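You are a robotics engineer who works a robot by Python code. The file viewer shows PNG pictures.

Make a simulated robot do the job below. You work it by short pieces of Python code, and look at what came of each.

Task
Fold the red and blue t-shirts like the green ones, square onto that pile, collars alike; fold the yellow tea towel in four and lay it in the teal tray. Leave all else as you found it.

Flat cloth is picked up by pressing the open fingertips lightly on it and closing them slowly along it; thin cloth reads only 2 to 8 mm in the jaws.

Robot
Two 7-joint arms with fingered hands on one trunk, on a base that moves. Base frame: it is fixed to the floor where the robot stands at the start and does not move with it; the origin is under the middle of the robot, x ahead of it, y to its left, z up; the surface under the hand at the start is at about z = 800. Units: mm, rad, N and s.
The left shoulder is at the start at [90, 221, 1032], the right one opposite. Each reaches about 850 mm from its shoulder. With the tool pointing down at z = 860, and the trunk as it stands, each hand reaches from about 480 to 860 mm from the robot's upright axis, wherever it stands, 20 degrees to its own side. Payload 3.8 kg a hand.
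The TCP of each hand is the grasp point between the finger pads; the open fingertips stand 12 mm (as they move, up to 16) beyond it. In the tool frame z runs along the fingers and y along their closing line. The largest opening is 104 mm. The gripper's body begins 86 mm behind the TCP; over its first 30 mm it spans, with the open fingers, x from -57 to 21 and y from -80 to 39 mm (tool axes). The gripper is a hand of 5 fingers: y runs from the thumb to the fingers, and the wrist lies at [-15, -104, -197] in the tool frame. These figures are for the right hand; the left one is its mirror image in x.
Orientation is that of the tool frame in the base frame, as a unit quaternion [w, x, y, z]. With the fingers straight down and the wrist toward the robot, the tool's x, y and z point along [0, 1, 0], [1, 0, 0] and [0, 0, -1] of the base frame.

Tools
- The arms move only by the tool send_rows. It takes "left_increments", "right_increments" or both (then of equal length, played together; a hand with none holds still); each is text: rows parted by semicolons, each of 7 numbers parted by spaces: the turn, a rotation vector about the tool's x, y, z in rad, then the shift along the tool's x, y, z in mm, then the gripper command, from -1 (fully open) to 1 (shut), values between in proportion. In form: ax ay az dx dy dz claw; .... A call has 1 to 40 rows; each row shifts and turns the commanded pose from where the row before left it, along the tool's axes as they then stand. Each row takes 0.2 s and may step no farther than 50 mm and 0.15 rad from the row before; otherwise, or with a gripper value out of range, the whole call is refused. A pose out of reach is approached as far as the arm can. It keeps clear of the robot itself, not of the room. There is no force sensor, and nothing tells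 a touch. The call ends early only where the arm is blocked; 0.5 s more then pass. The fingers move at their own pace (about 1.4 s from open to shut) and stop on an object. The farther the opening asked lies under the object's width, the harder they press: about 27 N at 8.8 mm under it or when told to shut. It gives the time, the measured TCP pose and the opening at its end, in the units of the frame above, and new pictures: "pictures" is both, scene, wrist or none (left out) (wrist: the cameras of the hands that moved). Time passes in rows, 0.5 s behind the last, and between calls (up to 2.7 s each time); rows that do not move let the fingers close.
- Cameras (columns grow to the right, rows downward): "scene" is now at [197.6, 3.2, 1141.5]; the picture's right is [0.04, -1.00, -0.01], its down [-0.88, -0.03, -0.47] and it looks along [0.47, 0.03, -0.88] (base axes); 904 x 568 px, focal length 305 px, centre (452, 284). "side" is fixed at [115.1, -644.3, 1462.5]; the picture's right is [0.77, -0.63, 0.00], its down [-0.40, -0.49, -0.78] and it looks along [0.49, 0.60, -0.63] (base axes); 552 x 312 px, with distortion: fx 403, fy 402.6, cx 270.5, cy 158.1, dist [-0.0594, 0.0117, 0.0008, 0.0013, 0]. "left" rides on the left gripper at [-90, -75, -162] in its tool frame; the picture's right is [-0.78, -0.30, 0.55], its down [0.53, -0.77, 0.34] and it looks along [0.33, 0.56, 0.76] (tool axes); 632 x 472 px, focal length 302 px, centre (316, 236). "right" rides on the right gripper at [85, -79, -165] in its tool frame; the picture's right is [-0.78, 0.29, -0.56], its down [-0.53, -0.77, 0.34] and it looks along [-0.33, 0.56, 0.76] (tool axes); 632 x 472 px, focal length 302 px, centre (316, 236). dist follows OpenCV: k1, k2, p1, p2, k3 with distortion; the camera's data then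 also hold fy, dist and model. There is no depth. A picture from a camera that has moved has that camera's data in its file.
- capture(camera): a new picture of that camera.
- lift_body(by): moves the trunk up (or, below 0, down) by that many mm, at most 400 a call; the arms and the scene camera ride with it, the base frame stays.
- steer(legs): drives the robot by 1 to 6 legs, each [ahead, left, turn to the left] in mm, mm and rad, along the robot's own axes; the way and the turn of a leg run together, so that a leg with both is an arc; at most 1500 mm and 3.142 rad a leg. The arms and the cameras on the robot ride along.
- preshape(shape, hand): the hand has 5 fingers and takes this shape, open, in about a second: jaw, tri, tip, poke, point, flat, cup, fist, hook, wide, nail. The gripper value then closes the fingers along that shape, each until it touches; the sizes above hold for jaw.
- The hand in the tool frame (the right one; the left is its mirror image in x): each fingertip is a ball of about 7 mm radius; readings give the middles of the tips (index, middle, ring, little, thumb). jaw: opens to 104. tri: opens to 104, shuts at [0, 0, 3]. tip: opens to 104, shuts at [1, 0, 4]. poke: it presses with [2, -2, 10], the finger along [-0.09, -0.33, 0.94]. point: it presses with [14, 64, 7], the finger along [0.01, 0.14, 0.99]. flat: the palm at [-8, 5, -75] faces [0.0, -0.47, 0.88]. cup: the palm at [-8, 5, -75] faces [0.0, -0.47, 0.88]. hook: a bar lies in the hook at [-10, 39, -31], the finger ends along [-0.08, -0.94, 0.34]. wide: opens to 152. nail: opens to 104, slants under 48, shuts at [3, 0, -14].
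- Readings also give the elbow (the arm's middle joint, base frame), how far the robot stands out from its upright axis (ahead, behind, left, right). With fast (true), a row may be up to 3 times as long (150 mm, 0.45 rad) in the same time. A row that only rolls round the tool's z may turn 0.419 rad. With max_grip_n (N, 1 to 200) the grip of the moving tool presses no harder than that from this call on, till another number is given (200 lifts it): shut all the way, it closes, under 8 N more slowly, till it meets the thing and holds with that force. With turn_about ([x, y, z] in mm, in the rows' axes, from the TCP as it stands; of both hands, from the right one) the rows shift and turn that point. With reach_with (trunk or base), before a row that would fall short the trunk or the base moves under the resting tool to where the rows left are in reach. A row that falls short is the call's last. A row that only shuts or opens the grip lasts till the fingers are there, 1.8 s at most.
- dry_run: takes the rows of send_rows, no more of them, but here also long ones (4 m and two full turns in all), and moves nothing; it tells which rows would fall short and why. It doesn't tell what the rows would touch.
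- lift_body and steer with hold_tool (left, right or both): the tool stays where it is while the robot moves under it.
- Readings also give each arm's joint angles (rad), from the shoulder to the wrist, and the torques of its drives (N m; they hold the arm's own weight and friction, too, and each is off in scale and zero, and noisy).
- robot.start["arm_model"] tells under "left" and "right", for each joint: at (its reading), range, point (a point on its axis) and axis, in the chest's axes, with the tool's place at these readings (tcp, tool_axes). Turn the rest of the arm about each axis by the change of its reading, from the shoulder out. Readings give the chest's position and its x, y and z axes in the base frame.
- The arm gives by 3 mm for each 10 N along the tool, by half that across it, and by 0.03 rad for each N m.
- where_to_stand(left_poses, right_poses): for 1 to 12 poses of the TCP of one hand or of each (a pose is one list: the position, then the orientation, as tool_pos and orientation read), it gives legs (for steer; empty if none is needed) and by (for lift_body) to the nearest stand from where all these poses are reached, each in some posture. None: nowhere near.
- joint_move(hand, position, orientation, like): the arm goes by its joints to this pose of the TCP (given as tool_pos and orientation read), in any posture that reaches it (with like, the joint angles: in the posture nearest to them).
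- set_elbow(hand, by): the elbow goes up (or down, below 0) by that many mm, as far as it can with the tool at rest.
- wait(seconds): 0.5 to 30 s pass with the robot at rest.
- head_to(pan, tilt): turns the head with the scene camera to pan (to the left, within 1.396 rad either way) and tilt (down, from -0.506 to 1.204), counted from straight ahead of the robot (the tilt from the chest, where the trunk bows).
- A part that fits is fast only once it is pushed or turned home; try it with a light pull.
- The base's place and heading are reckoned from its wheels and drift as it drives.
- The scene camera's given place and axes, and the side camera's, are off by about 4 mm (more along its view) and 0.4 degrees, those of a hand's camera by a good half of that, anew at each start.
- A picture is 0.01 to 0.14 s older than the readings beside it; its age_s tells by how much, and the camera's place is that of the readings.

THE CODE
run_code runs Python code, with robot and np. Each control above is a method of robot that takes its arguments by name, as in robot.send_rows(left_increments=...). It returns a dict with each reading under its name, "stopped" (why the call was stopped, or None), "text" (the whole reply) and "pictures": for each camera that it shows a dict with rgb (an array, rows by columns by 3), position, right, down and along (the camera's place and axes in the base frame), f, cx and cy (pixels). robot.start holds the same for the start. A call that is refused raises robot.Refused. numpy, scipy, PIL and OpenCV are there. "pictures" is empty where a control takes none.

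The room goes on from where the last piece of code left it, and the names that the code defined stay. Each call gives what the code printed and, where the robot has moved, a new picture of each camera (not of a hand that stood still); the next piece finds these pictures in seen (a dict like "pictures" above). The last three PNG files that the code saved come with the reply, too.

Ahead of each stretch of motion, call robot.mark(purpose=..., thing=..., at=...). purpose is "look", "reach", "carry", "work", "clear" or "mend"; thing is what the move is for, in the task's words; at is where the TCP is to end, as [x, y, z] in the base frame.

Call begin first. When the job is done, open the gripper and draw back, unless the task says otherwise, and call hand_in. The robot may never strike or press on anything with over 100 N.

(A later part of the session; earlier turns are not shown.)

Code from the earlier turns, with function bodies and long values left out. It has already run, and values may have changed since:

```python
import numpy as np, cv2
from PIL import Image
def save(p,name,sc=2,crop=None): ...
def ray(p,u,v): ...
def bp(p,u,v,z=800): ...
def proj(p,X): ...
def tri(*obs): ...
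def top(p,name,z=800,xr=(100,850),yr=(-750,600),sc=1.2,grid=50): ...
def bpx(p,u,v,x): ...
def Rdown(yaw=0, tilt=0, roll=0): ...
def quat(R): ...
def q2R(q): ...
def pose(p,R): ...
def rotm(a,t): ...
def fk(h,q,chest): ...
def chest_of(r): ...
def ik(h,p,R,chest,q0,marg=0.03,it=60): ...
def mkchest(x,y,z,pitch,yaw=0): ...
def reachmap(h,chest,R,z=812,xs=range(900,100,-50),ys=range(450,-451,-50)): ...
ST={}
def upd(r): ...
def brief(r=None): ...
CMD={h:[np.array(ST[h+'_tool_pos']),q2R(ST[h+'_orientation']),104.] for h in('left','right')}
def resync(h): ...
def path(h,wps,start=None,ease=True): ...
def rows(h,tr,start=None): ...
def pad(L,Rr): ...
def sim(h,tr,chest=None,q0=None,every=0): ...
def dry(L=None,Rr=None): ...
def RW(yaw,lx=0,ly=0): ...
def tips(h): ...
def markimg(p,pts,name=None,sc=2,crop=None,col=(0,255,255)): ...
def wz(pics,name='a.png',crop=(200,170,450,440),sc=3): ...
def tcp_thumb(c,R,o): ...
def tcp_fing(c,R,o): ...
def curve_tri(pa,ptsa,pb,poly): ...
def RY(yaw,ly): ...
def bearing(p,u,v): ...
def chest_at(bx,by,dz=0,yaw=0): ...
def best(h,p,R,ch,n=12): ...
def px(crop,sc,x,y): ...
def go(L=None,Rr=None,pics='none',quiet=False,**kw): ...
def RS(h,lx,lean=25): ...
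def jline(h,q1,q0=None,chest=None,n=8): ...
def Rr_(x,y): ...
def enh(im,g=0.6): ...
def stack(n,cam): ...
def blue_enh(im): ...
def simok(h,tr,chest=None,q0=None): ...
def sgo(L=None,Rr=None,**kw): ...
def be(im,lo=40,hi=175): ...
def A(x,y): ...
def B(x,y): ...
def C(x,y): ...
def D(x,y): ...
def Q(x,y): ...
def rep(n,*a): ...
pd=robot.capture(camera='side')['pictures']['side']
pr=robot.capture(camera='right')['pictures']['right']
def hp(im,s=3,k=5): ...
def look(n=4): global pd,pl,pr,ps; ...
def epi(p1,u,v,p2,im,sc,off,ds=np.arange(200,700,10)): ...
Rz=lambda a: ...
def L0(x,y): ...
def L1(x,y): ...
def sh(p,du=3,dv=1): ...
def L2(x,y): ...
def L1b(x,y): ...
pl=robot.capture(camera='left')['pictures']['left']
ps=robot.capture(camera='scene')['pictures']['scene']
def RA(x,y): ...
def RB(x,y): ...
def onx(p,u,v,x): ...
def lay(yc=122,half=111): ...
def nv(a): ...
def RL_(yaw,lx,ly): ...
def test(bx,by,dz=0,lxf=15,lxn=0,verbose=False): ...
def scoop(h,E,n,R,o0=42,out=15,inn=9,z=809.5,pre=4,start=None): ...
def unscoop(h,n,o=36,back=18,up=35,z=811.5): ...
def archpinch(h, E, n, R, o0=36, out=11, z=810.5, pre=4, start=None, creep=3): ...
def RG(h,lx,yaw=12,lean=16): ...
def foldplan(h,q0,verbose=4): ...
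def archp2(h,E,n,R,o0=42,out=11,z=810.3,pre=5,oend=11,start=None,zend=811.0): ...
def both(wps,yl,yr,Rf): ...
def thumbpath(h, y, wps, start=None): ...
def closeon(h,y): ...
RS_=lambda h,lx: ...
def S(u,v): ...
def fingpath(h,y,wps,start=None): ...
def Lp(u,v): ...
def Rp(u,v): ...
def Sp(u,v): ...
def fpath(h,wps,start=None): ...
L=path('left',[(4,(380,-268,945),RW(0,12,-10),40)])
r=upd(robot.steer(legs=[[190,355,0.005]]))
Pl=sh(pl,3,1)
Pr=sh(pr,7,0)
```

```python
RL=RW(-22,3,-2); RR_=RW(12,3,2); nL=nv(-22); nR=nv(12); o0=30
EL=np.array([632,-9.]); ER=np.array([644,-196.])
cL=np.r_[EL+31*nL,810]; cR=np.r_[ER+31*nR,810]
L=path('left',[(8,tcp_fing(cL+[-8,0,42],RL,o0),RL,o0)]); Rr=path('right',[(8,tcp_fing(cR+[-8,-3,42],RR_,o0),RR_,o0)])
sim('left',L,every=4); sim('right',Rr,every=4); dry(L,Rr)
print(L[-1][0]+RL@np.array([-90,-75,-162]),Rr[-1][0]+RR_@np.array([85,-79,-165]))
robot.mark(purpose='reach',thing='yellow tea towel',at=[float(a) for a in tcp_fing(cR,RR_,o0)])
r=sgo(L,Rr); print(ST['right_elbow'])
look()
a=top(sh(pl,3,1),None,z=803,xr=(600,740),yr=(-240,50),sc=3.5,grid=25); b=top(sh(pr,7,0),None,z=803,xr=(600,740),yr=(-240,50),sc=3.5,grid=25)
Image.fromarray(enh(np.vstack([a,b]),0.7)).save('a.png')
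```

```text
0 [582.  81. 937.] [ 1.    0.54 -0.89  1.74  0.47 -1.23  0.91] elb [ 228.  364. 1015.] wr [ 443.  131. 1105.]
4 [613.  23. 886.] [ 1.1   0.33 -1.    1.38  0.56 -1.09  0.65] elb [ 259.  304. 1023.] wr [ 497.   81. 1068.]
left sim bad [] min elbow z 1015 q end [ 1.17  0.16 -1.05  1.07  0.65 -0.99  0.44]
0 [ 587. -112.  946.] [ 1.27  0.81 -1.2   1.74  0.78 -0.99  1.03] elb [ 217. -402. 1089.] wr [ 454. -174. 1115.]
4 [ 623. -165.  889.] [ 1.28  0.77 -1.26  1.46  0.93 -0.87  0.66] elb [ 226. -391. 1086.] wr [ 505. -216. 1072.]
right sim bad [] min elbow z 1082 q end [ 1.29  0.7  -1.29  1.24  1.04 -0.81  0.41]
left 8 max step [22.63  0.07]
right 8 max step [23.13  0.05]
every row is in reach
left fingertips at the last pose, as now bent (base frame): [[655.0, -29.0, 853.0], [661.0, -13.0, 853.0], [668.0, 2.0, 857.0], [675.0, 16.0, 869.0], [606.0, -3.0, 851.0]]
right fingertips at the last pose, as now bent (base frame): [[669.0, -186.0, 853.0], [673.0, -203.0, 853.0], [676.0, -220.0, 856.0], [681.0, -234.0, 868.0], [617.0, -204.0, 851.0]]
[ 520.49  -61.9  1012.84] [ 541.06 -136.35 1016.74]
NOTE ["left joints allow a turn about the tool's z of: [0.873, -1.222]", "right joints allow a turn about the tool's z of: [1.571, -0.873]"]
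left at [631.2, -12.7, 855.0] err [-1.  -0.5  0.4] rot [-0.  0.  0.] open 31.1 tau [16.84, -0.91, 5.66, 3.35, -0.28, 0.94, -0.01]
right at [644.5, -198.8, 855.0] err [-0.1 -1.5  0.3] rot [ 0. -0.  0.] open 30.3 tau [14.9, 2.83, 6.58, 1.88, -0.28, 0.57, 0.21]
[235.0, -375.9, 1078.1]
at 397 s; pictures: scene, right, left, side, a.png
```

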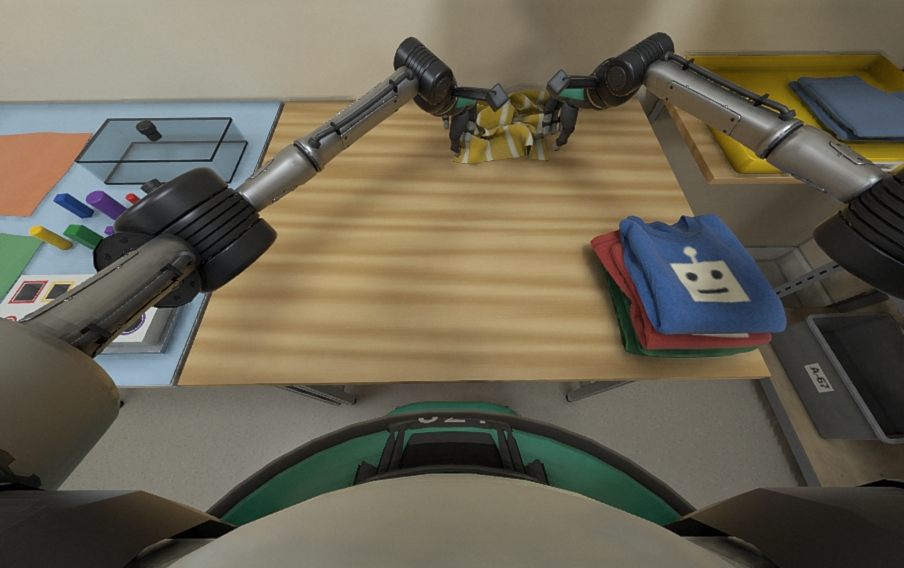

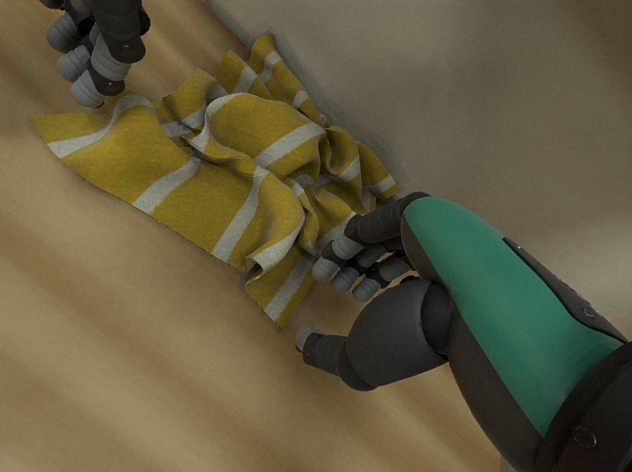

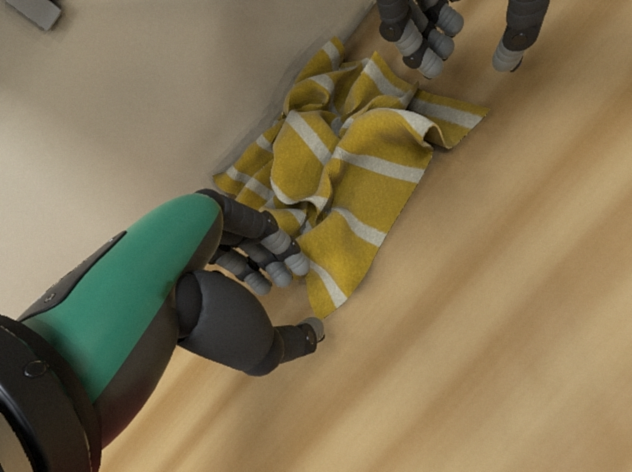

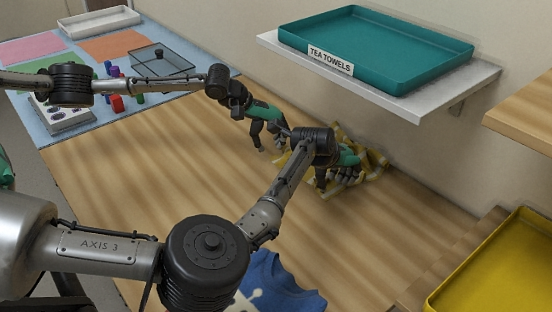

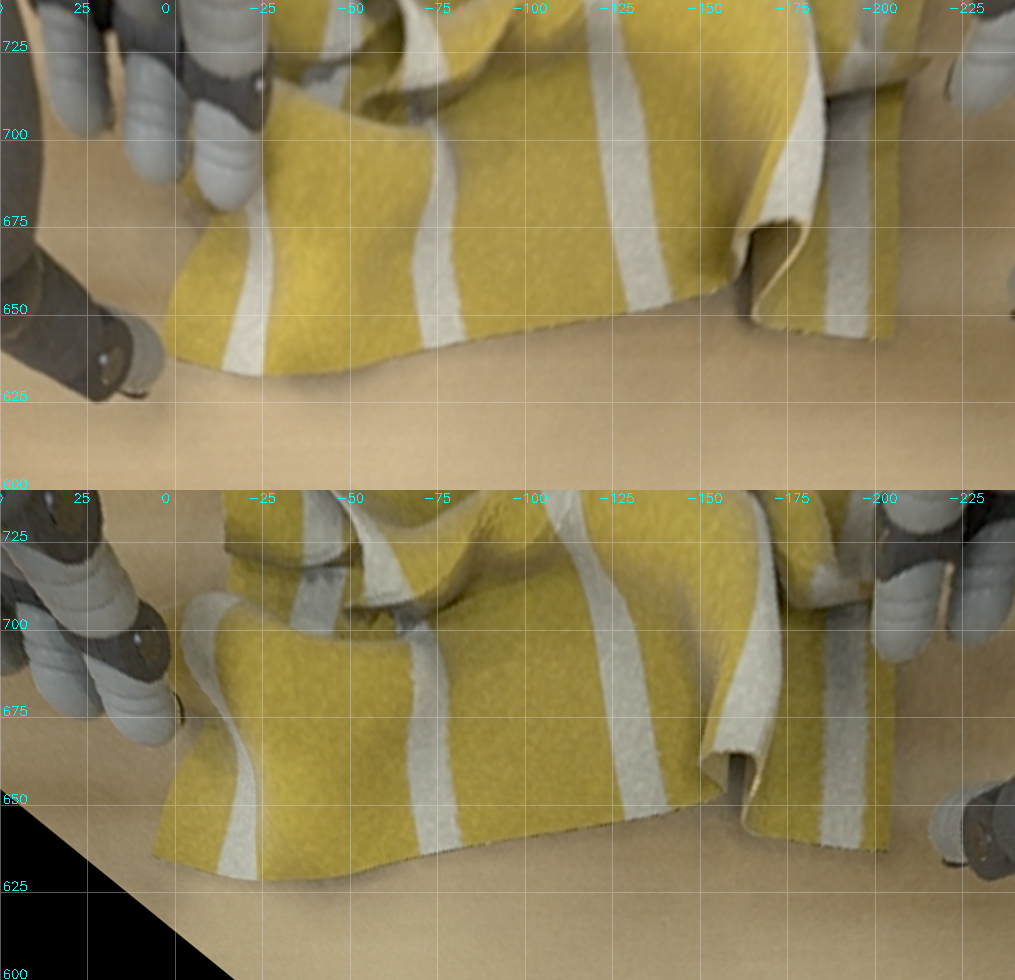

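```python
def thumbpinch(h,E,n,R,o0=30,inn=34,z=809.7,pre=4,creep=3,start=None):
    cf=np.r_[np.array(E,float)+inn*n,z]
    tr=path(h,[(pre,tcp_fing(cf,R,o0),R,o0)],start=start)
    for k,f in enumerate([.88,.75,.62,.49,.36,.23,.1,0]):
        tr.append([tcp_fing(cf-np.r_[creep*(k+1)/8*n,0],R,o0*f),R,o0*f])
    return tr+[tr[-1]]*2
L=thumbpinch('left',(635,-10),nL,RL); Rr=thumbpinch('right',(638,-195.5),nR,RR_)
robot.mark(purpose='reach',thing='yellow tea towel',at=[float(a) for a in Rr[-1][0]])
r=sgo(L,Rr,max_grip_n=13)
look(); print(tips('left').round(1),tips('right').round(1))
save(enh(pl['rgb'],0.6),'a.png',4,crop=(230,200,430,380)); save(enh(pr['rgb'],0.6),'b.png',4,crop=(200,200,400,380))
```

```text
NOTE ["left joints allow a turn about the tool's z of: [0.349, -0.698]", "right joints allow a turn about the tool's z of: [1.396, -0.698]"]
left at [656.6, -20.6, 814.7] err [-0.5 -1.7  1.4] rot [-0.01  0.    0.  ] open 8.9 tau [16.17, -0.01, 3.75, 2.9, -0.12, 0.56, 0.02]
right at [661.2, -191.4, 814.2] err [-0.1 -0.8  0.9] rot [ 0.01 -0.    0.  ] open 7.8 tau [14.81, 2.57, 5.5, 1.63, -0.14, 0.36, 0.14]
[[663.9 -30.5 812. ]
 [667.9 -13.7 812.7]
 [672.6   1.4 814.3]
 [679.2  15.5 825.7]
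 [652.9 -21.  814.6]] [[ 670.1 -183.8  811.4]
 [ 673.7 -199.5  811.2]
 [ 673.3 -216.3  813.5]
 [ 678.8 -231.9  825.2]
 [ 657.5 -190.5  814.4]]
at 400 s; pictures: scene, right, left, side, a.png, b.png
```

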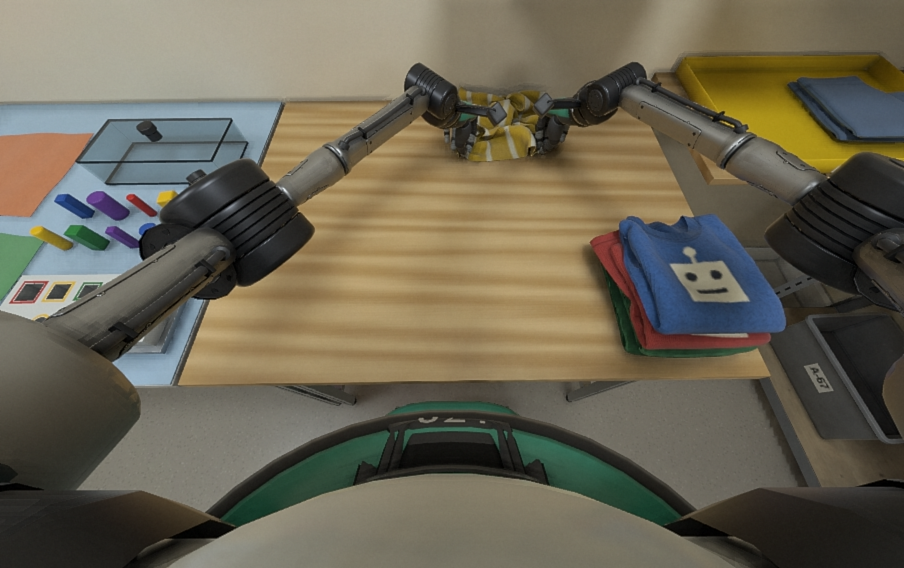

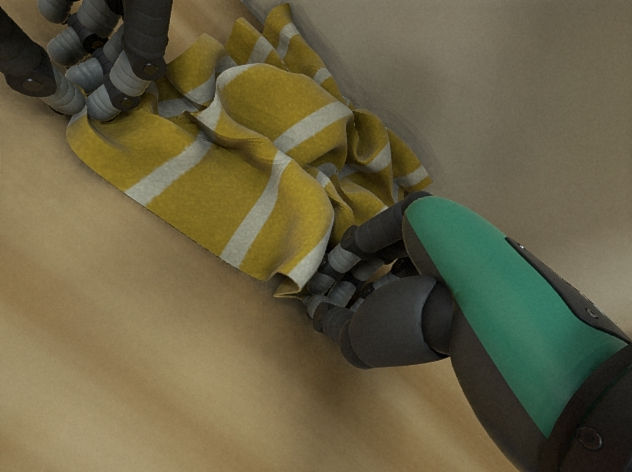

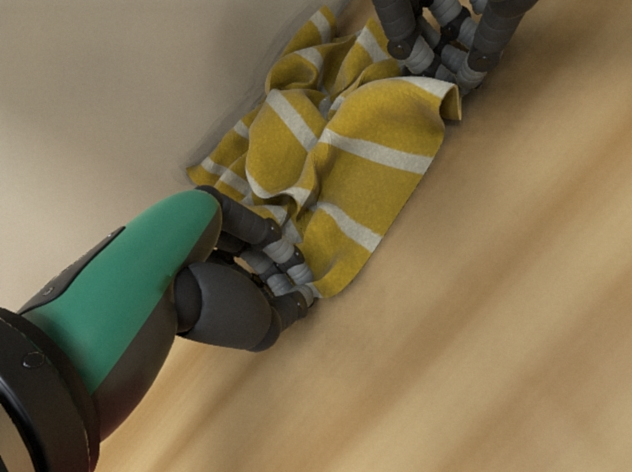

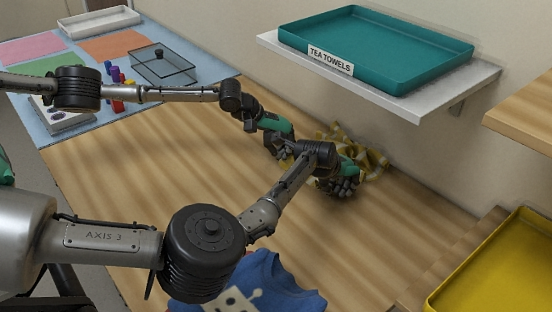

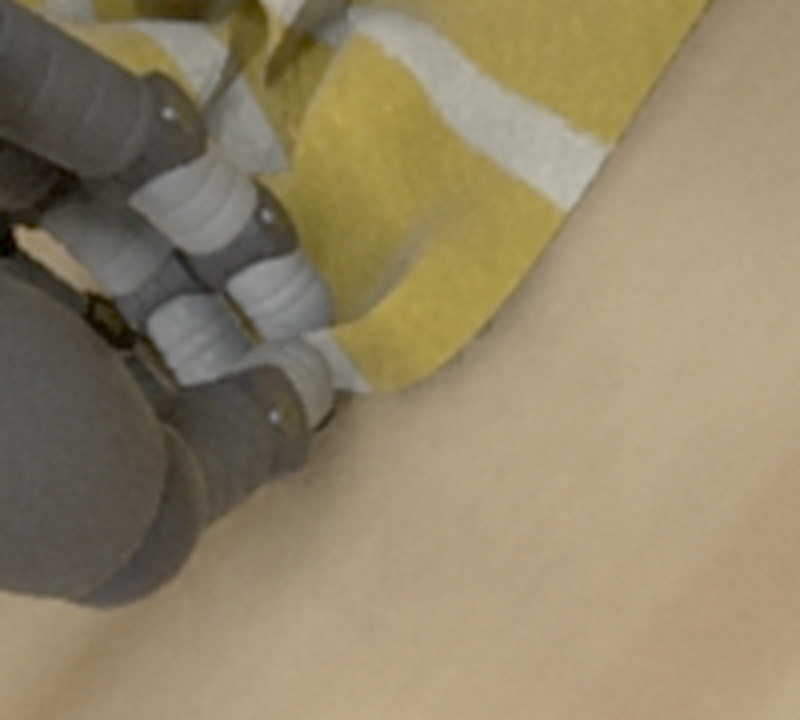

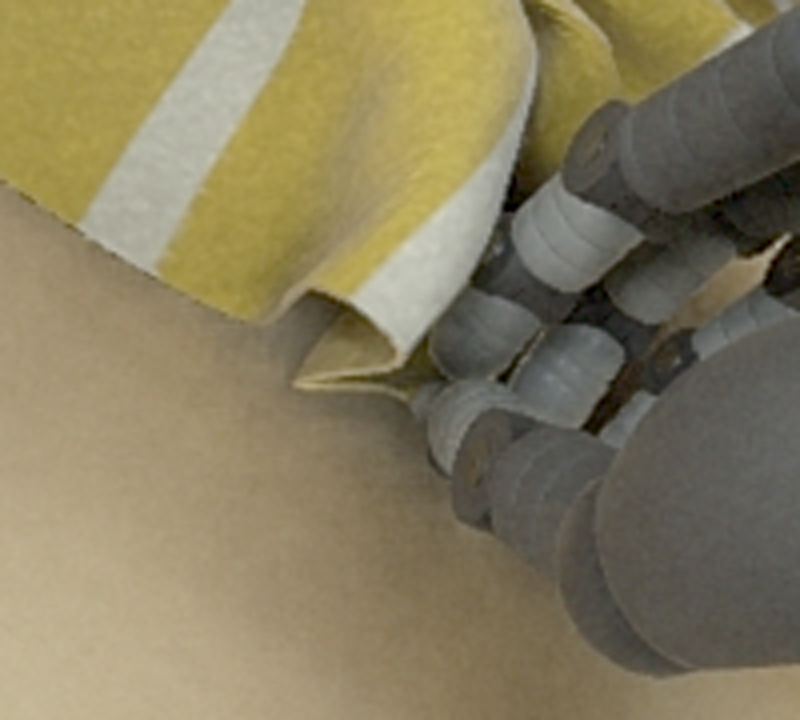

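```python
L=path('left',[(3,(648,-12,836),RL,0),(7,(550,62,905),RW(-14,14,-2),0)])
Rr=path('right',[(3,(652,-190,836),RR_,0),(7,(550,-155,905),RW(9,14,2),0)])
robot.mark(purpose='work',thing='yellow tea towel',at=[550,-155,905])
r=sgo(L,Rr); print(ST['right_elbow'])
look()
save(enh(ps['rgb'],0.7),'a.png',5,crop=(370,70,590,210)); save(enh(pl['rgb'],0.6),'b.png',2.5,crop=(230,40,632,400)); save(enh(pr['rgb'],0.6),'c.png',2.5,crop=(0,40,400,400))
```

```text
NOTE ["left joints allow a turn about the tool's z of: [3.316, -1.396]", "right joints allow a turn about the tool's z of: [2.269, -3.491]"]
left at [549.3, 60.7, 904.8] err [-0.7 -1.3 -0.2] rot [ 0.   -0.   -0.01] open 7.0 tau [13.95, 1.19, 7.44, 3.2, -0.49, 0.7, -0.02]
right at [550.1, -155.9, 905.2] err [ 0.1 -0.9  0.2] rot [-0. -0. -0.] open 5.2 tau [12.23, 2.31, 7.17, 1.51, -0.57, 0.32, 0.14]
[180.1, -434.0, 1082.9]
at 403 s; pictures: scene, right, left, side, a.png, b.png, c.png
```

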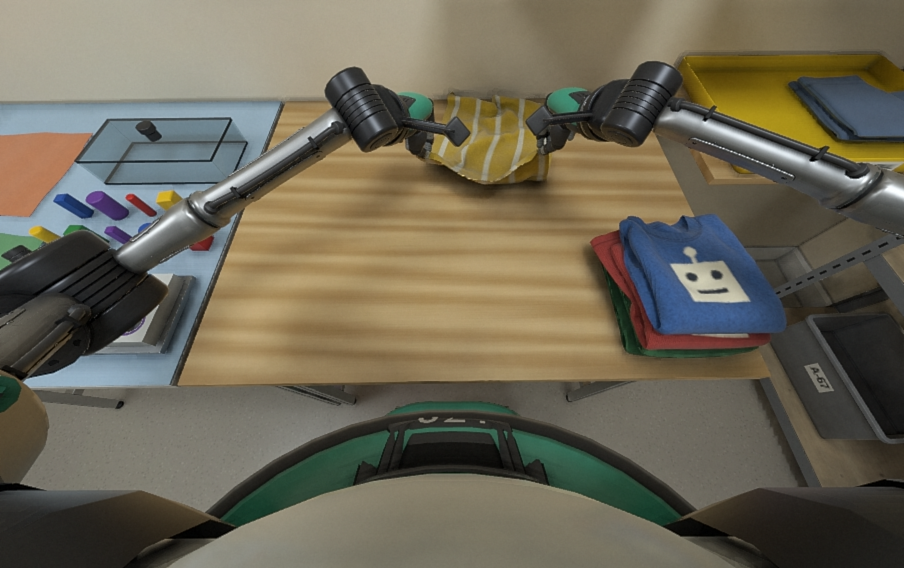

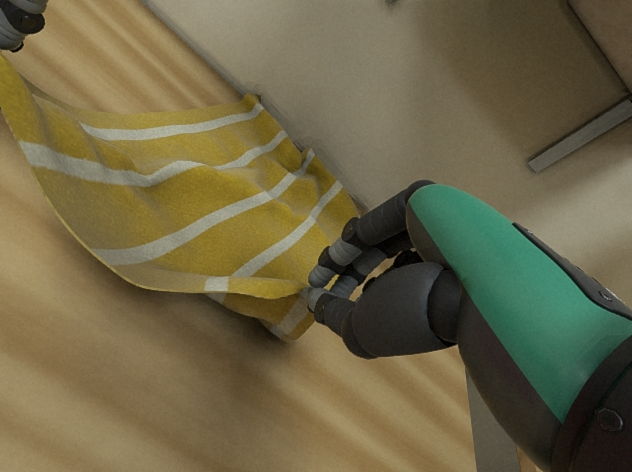

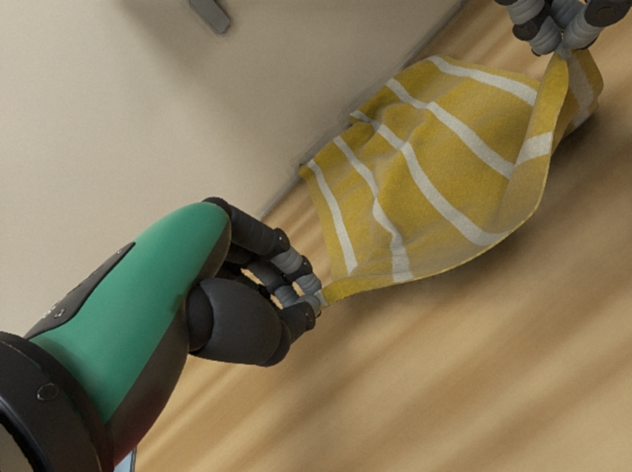

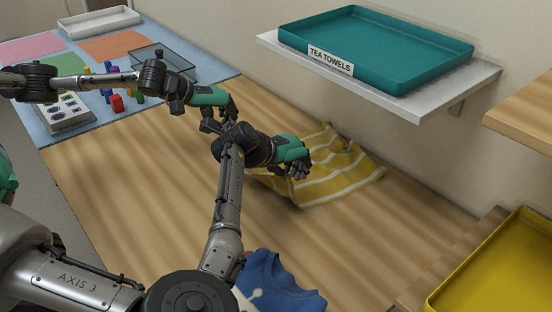

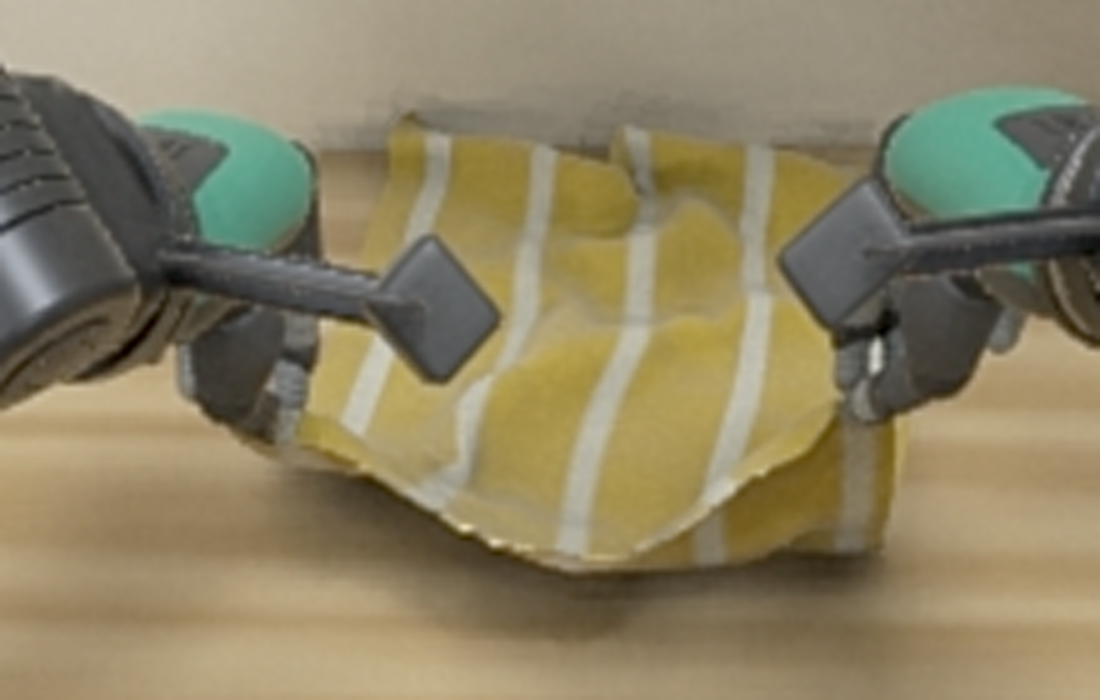

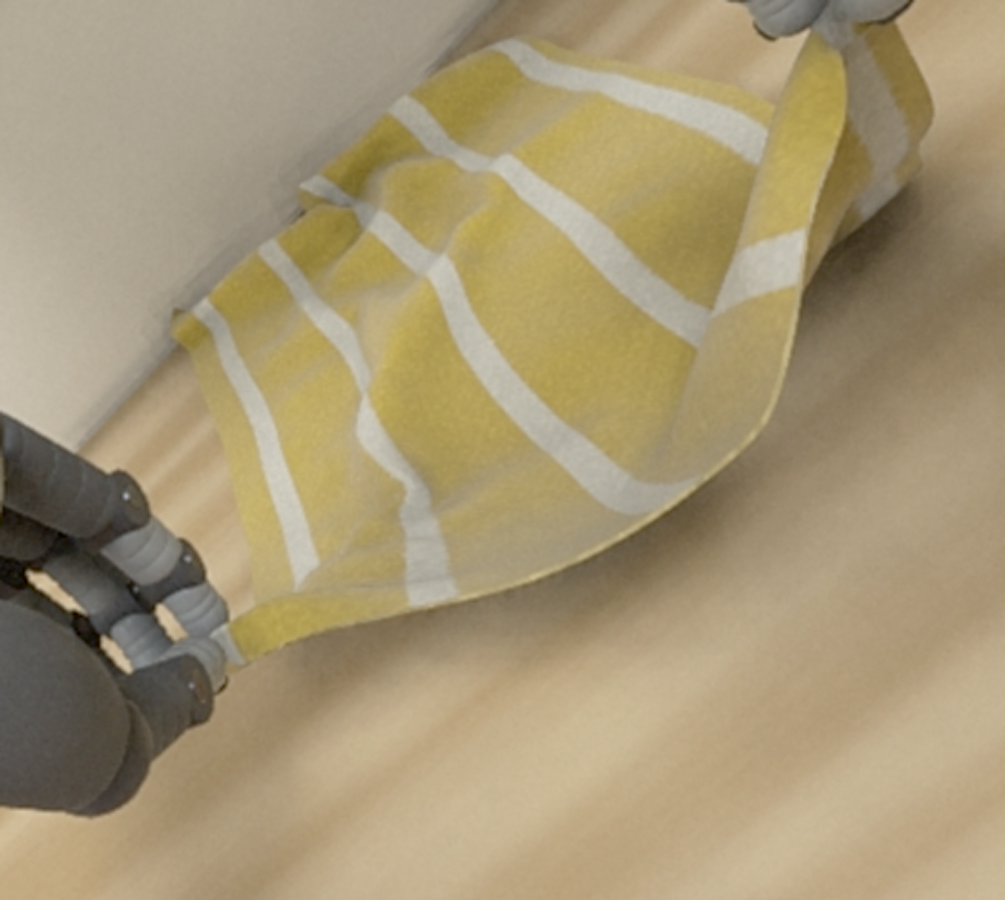

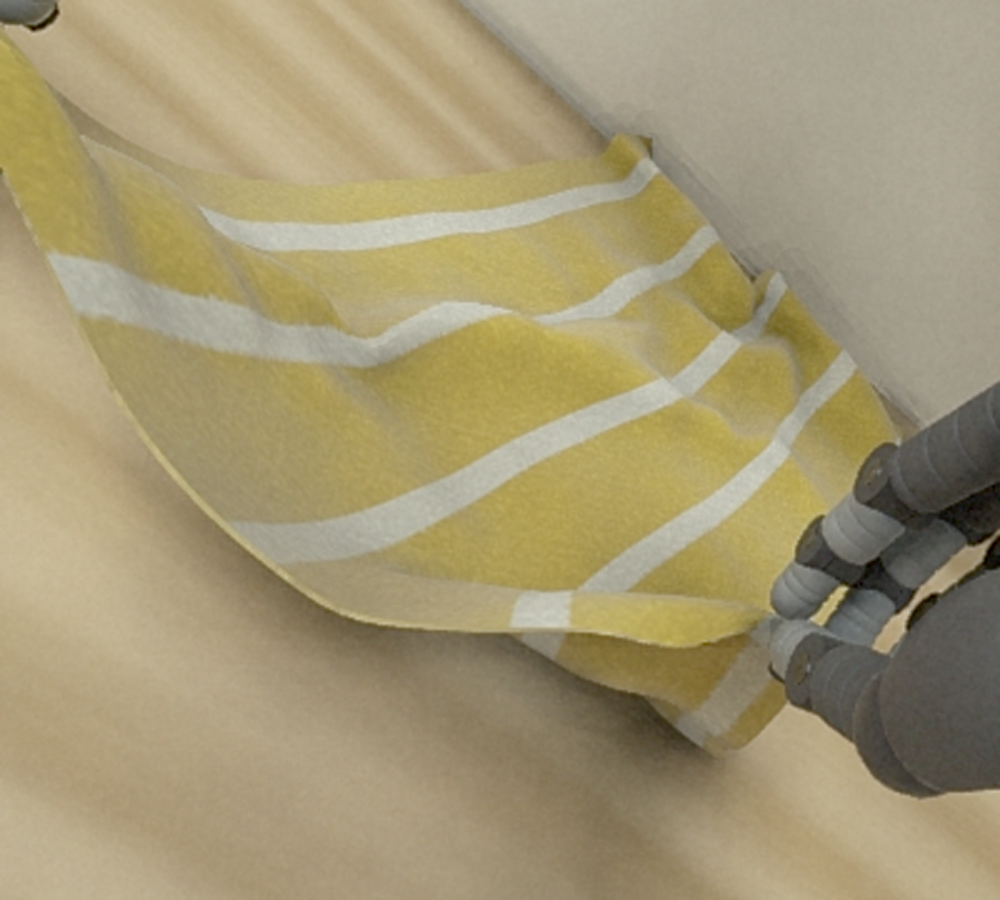

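```python
def pair(wps,yawL=-10,yawR=8):
    L=path('left',[(n,(x,yc+w/2,z),RW(yawL,lx,0),o) for n,x,yc,w,z,lx,o in wps]); Rr=path('right',[(n,(x,yc-w/2,z),RW(yawR,lx,0),o) for n,x,yc,w,z,lx,o in wps]); return L,Rr
L,Rr=pair([(5,520,-5,230,1000,18,0),(5,515,35,236,1120,24,0),(7,530,65,238,1240,28,0)])
sim('left',L,every=5); sim('right',Rr,every=5); dry(L,Rr)
robot.mark(purpose='work',thing='yellow tea towel',at=[530,-54,1240])
r=sgo(L,Rr); print(ST['right_elbow'])
look()
save(enh(ps['rgb'],0.7),'a.png',3.5,crop=(280,0,580,240)); save(enh(pd['rgb'],0.7),'b.png',3.5,crop=(60,0,360,240))
```

```text
0 [542.  72. 922.] [ 0.97  0.61 -0.99  1.9   0.38 -1.22  0.83] elb [ 214.  380. 1014.] wr [ 397.  116. 1086.]
5 [ 518.  119. 1023.] [ 1.05  0.75 -0.86  2.12  0.49 -1.41  0.84] elb [ 209.  416. 1048.] wr [ 359.  152. 1176.]
10 [ 515.  159. 1140.] [ 1.22  0.82 -0.69  2.15  0.68 -1.5   0.73] elb [ 215.  432. 1092.] wr [ 342.  192. 1277.]
15 [ 526.  182. 1226.] [ 1.4   0.78 -0.63  2.01  0.79 -1.56  0.61] elb [ 232.  424. 1128.] wr [ 346.  214. 1355.]
left sim bad [] min elbow z 1014 q end [ 1.43  0.76 -0.62  1.98  0.8  -1.56  0.59]
0 [ 542. -148.  922.] [ 1.19  0.97 -1.24  1.97  0.55 -1.01  1.  ] elb [ 180. -435. 1087.] wr [ 394. -184. 1086.]
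5 [ 518. -112. 1023.] [ 1.33  0.91 -1.17  2.13  0.6  -1.29  1.04] elb [ 202. -424. 1110.] wr [ 358. -142. 1176.]
10 [ 515.  -78. 1140.] [ 1.54  0.76 -1.08  2.1   0.7  -1.48  1.  ] elb [ 239. -393. 1149.] wr [ 341. -107. 1277.]
15 [ 526.  -57. 1226.] [ 1.71  0.62 -1.03  1.93  0.76 -1.56  0.92] elb [ 263. -358. 1189.] wr [ 345.  -86. 1355.]
right sim bad [] min elbow z 1087 q end [ 1.74  0.59 -1.02  1.9   0.77 -1.56  0.91]
left 17 max step [27.18  0.02]
right 17 max step [26.81  0.02]
every row is in reach
left fingertips at the last pose, as now bent (base frame): [[539.0, 175.0, 1242.0], [537.0, 193.0, 1243.0], [538.0, 208.0, 1245.0], [536.0, 224.0, 1258.0], [526.0, 181.0, 1239.0]]
right fingertips at the last pose, as now bent (base frame): [[540.0, -46.0, 1241.0], [540.0, -64.0, 1242.0], [537.0, -81.0, 1244.0], [535.0, -95.0, 1257.0], [527.0, -53.0, 1238.0]]
NOTE ["left joints allow a turn about the tool's z of: [3.316, -2.618]", "right joints allow a turn about the tool's z of: [2.618, -2.618]"]
left at [530.0, 182.2, 1240.4] err [ 0.  -1.8  0.4] rot [-0.   -0.    0.01] open 7.0 tau [12.66, 3.18, 6.71, -0.53, -0.71, 1.05, 0.0]
right at [529.7, -55.5, 1239.8] err [-0.3 -1.5 -0.2] rot [ 0.   -0.01 -0.01] open 5.5 tau [12.25, 0.56, 6.52, -0.22, -0.98, 0.48, 0.19]
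[266.1, -354.1, 1195.1]
at 407 s; pictures: scene, right, left, side, a.png, b.png
```

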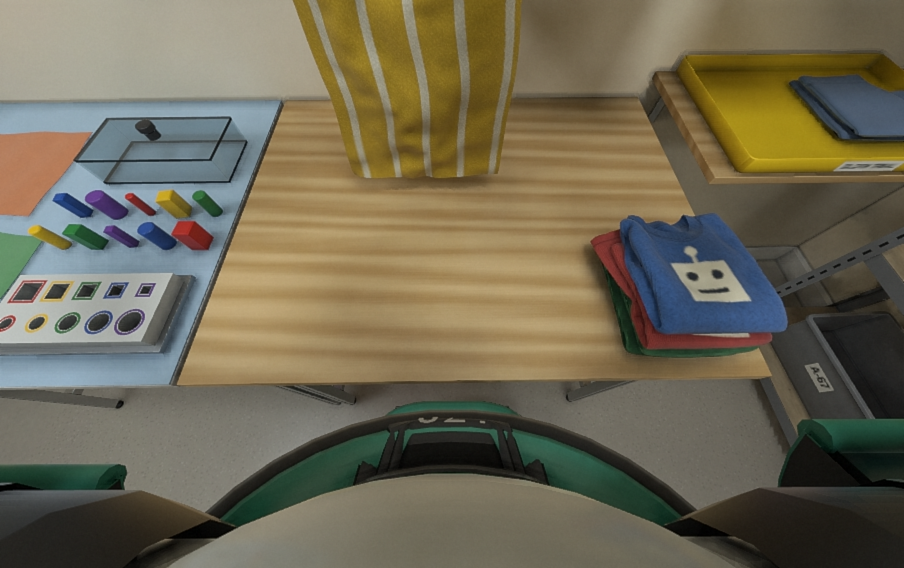

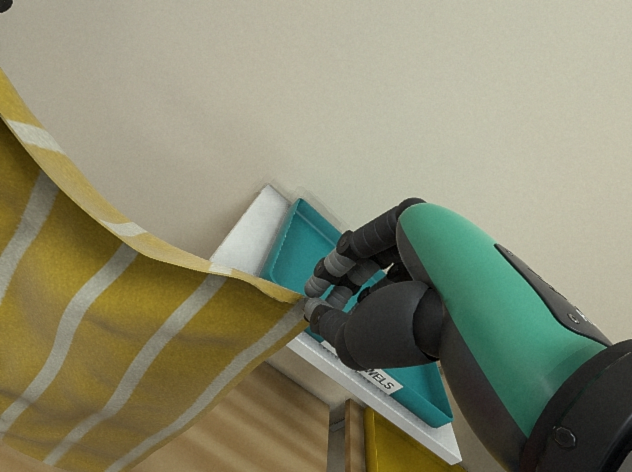

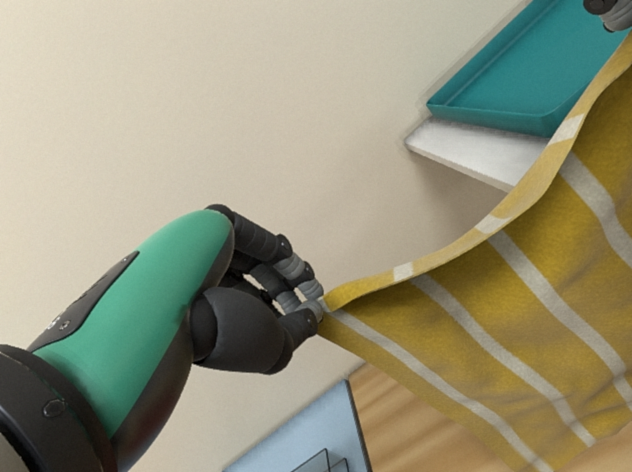

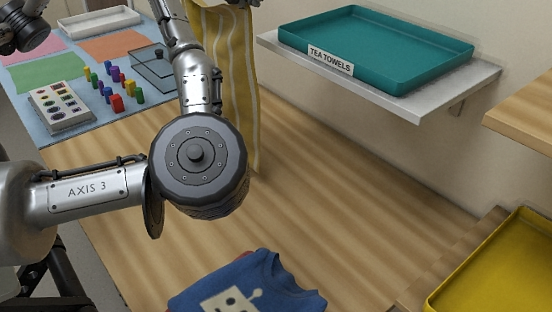

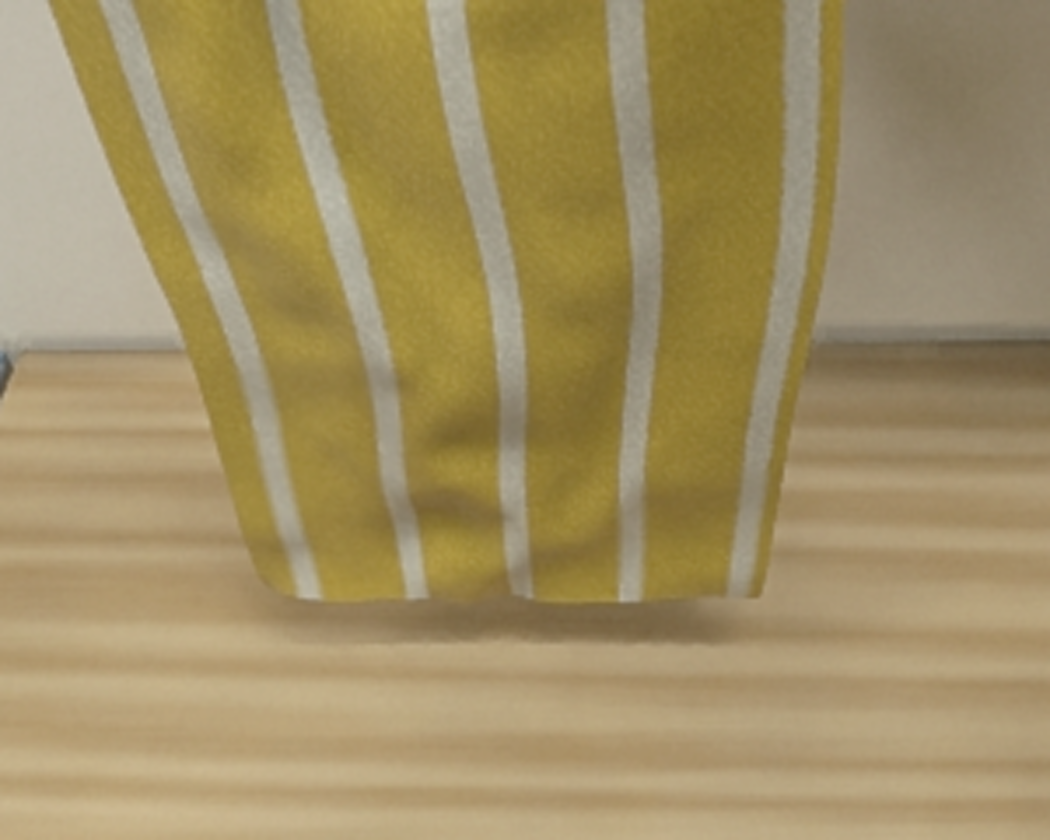

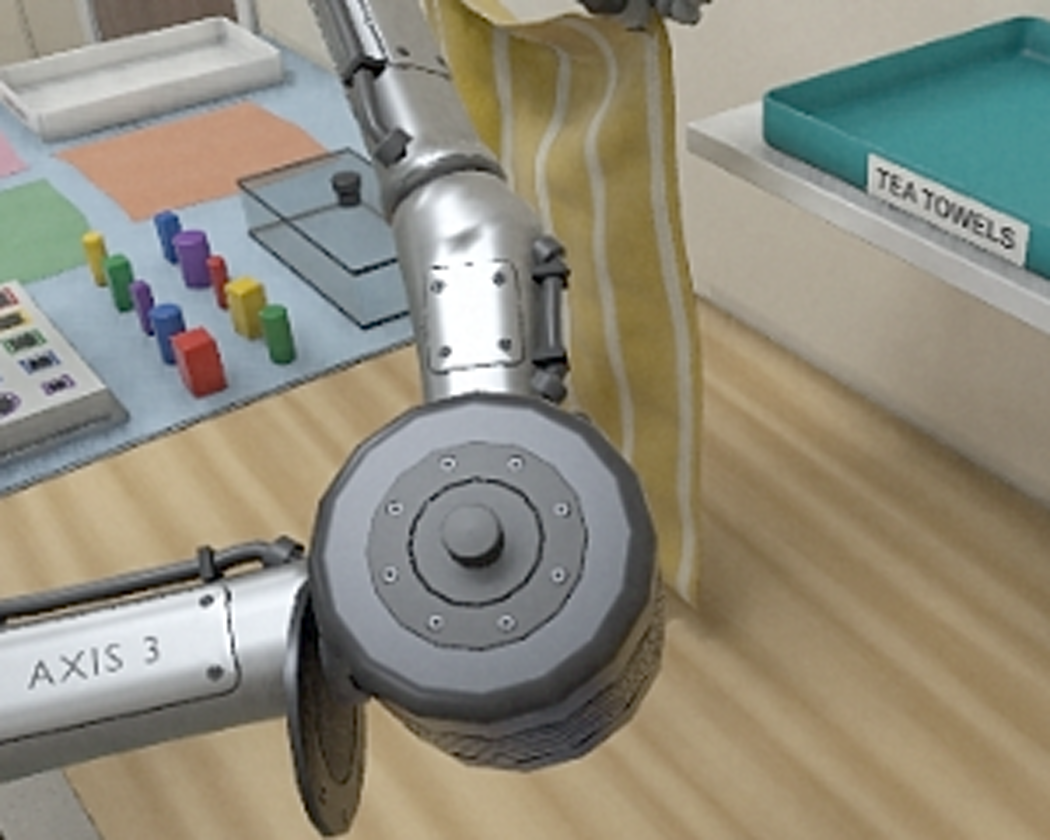

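```python
look()
save(enh(ps['rgb'],0.7),'a.png',6,crop=(340,130,520,200)); save(enh(pd['rgb'],0.7),'b.png',3.5,crop=(220,0,520,200))
print(tri((ps,498,171),(pd,259,173.5)))
for u,v in((354,167),(368,171),(399,171),(429,171),(460,172),(492,171),(498,171)): print(onx(ps,u,v,535))
top(pd,'c.png',z=1170,xr=(560,880),yr=(-420,20),sc=2.2,grid=25)
```

```text
(array([545.3, -80.9, 851.3]), [array([0.6, 3.3]), array([ 1. , -2.4])])
[535.   189.08 879.37]
[535.   165.73 869.92]
[535.   108.07 869.67]
[535.    52.19 869.42]
[535.    -5.67 866.78]
[535.   -65.37 868.9 ]
[535.   -76.59 868.85]
at 409 s; pictures: a.png, b.png, c.png
```

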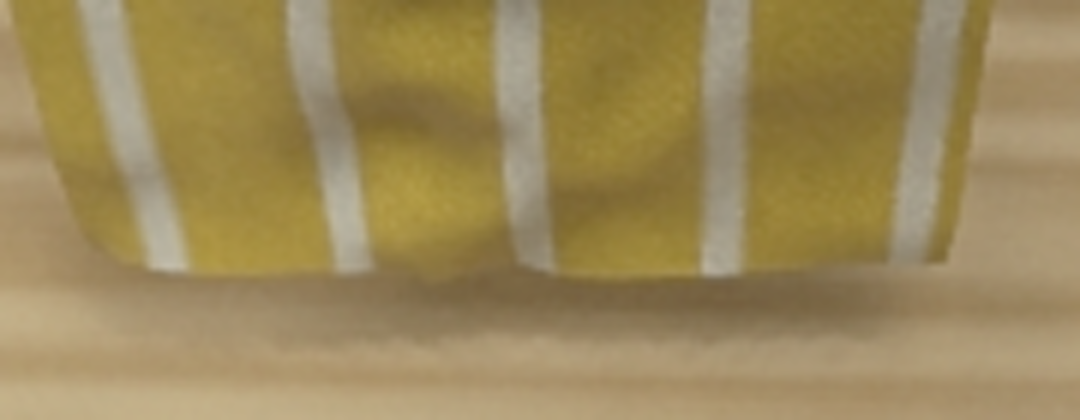

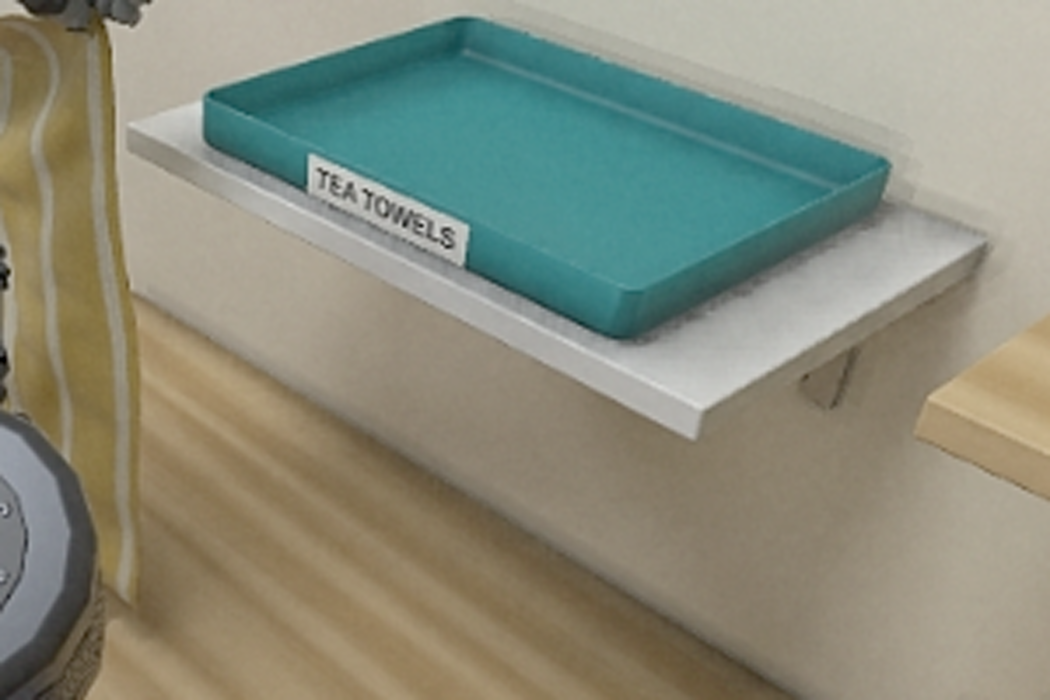

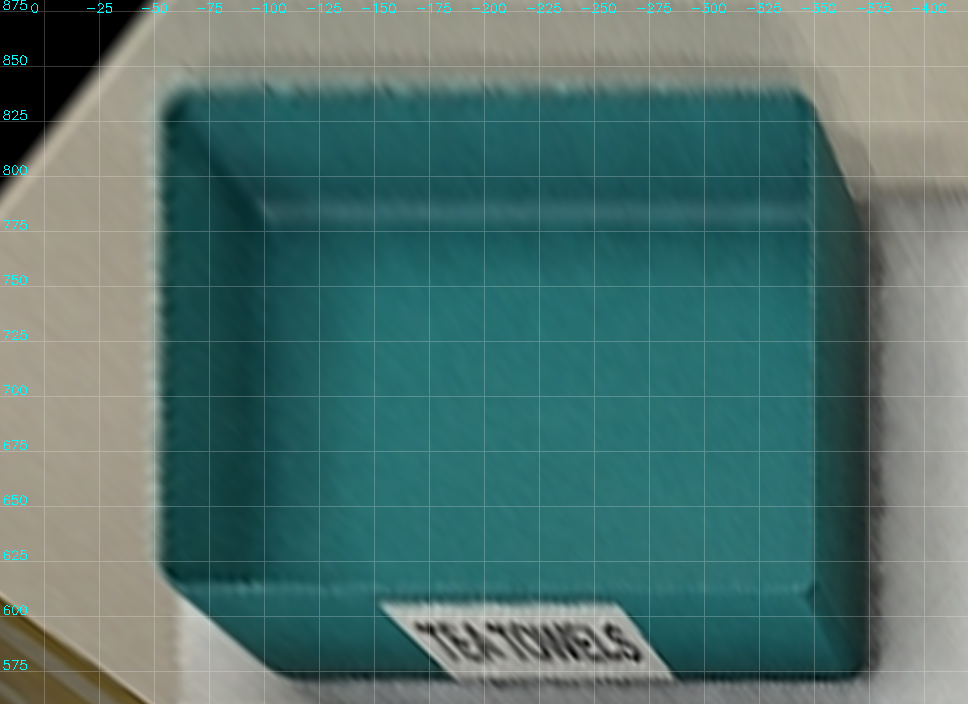

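```python
L,Rr=pair([(3,545,65,240,1203,26,0),(2,530,65,241,1173,23,0),(4,470,65,242,1112,14,0),(4,410,65,242,1050,4,0),(4,360,65,242,994,-6,0)])
qa=sim('left',L,every=4); qb=sim('right',Rr,every=4); dry(L,Rr)
for h,q,t in(('left',qa,L),('right',qb,Rr)):
    y=t[-1][0][1]; yw=-10 if h=='left' else 8
    sim(h,path(h,[(3,(390,y,982),RW(yw,-14,0),0),(4,(455,y,922),RW(yw,-24,0),0),(4,(512,y,860),RW(yw,-30,0),0),(3,(540,y,825),RW(yw,-33,0),0),(3,(570,y,835),RW(yw,-25,0),30)],start=t[-1]),q0=q,every=4)
```

```text
0 [ 539.  184. 1229.] [ 1.41  0.75 -0.63  1.96  0.78 -1.54  0.58] elb [ 237.  419. 1129.] wr [ 360.  217. 1358.]
4 [ 530.  186. 1173.] [ 1.29  0.81 -0.64  2.03  0.79 -1.52  0.62] elb [ 221.  431. 1107.] wr [ 361.  218. 1315.]
8 [ 470.  186. 1112.] [ 1.16  0.92 -0.6   2.22  0.89 -1.6   0.73] elb [ 191.  454. 1091.] wr [ 325.  219. 1279.]
12 [ 410.  186. 1050.] [ 1.    1.02 -0.58  2.36  1.   -1.63  0.82] elb [ 159.  473. 1081.] wr [ 296.  219. 1240.]
16 [360. 186. 994.] [ 0.87  1.1  -0.59  2.44  1.07 -1.63  0.89] elb [ 133.  485. 1076.] wr [ 281.  219. 1201.]
left sim bad [] min elbow z 1076 q end [ 0.87  1.1  -0.59  2.44  1.07 -1.63  0.89]
0 [ 539.  -54. 1229.] [ 1.72  0.59 -1.04  1.88  0.76 -1.54  0.9 ] elb [ 267. -352. 1191.] wr [ 359.  -84. 1357.]
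4 [ 530.  -56. 1173.] [ 1.63  0.64 -1.07  1.95  0.76 -1.54  0.95] elb [ 262. -363. 1168.] wr [ 359.  -85. 1315.]
8 [ 470.  -56. 1112.] [ 1.55  0.7  -1.07  2.13  0.84 -1.64  1.06] elb [ 251. -378. 1147.] wr [ 324.  -85. 1279.]
12 [ 410.  -56. 1050.] [ 1.45  0.74 -1.09  2.27  0.93 -1.7   1.17] elb [ 240. -389. 1124.] wr [ 295.  -85. 1240.]
16 [360. -56. 994.] [ 1.34  0.78 -1.13  2.34  0.99 -1.72  1.24] elb [ 229. -395. 1102.] wr [ 280.  -85. 1201.]
right sim bad [] min elbow z 1102 q end [ 1.34  0.78 -1.13  2.34  0.99 -1.72  1.24]
left 17 max step [22.62  0.04]
right 17 max step [22.62  0.04]
every row is in reach
left fingertips at the last pose, as now bent (base frame): [[368.0, 177.0, 991.0], [367.0, 195.0, 992.0], [369.0, 210.0, 994.0], [375.0, 226.0, 1005.0], [356.0, 183.0, 995.0]]
right fingertips at the last pose, as now bent (base frame): [[369.0, -48.0, 989.0], [370.0, -66.0, 990.0], [368.0, -83.0, 993.0], [373.0, -97.0, 1004.0], [356.0, -55.0, 993.0]]
0 [368. 186. 992.] [ 0.9   1.05 -0.61  2.38  1.09 -1.66  0.86] elb [ 143.  478. 1071.] wr [ 299.  219. 1202.]
4 [421. 186. 957.] [ 0.98  0.87 -0.73  2.04  1.1  -1.71  0.71] elb [ 183.  443. 1052.] wr [ 390.  219. 1176.]
8 [486. 186. 890.] [ 1.04  0.68 -0.84  1.6   1.05 -1.64  0.52] elb [ 219.  397. 1038.] wr [ 486.  219. 1111.]
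12 [531. 186. 831.] [ 1.11  0.49 -0.9   1.17  1.02 -1.55  0.34] elb [ 248.  349. 1035.] wr [ 550.  219. 1051.]
16 [570. 186. 835.] [ 1.15  0.46 -0.91  1.1   0.97 -1.44  0.3 ] elb [ 256.  340. 1042.] wr [ 562.  219. 1056.]
left sim bad [] min elbow z 1035 q end [ 1.15  0.46 -0.91  1.1   0.97 -1.44  0.3 ]
0 [368. -56. 992.] [ 1.35  0.76 -1.12  2.28  1.04 -1.71  1.21] elb [ 232. -392. 1102.] wr [ 298.  -85. 1203.]
4 [421. -56. 957.] [ 1.33  0.67 -1.15  1.95  1.12 -1.65  1.02] elb [ 246. -369. 1092.] wr [ 389.  -85. 1176.]
8 [486. -56. 890.] [ 1.3   0.5  -1.21  1.51  1.14 -1.54  0.79] elb [ 264. -327. 1076.] wr [ 485.  -85. 1112.]
12 [531. -56. 831.] [ 1.3   0.31 -1.24  1.07  1.16 -1.45  0.58] elb [ 280. -274. 1067.] wr [ 550.  -85. 1052.]
16 [570. -56. 835.] [ 1.33  0.28 -1.24  0.99  1.1  -1.34  0.54] elb [ 285. -263. 1074.] wr [ 561.  -85. 1057.]
right sim bad [] min elbow z 1067 q end [ 1.33  0.28 -1.24  0.99  1.1  -1.34  0.54]
at 409 s; pictures: scene, side
```

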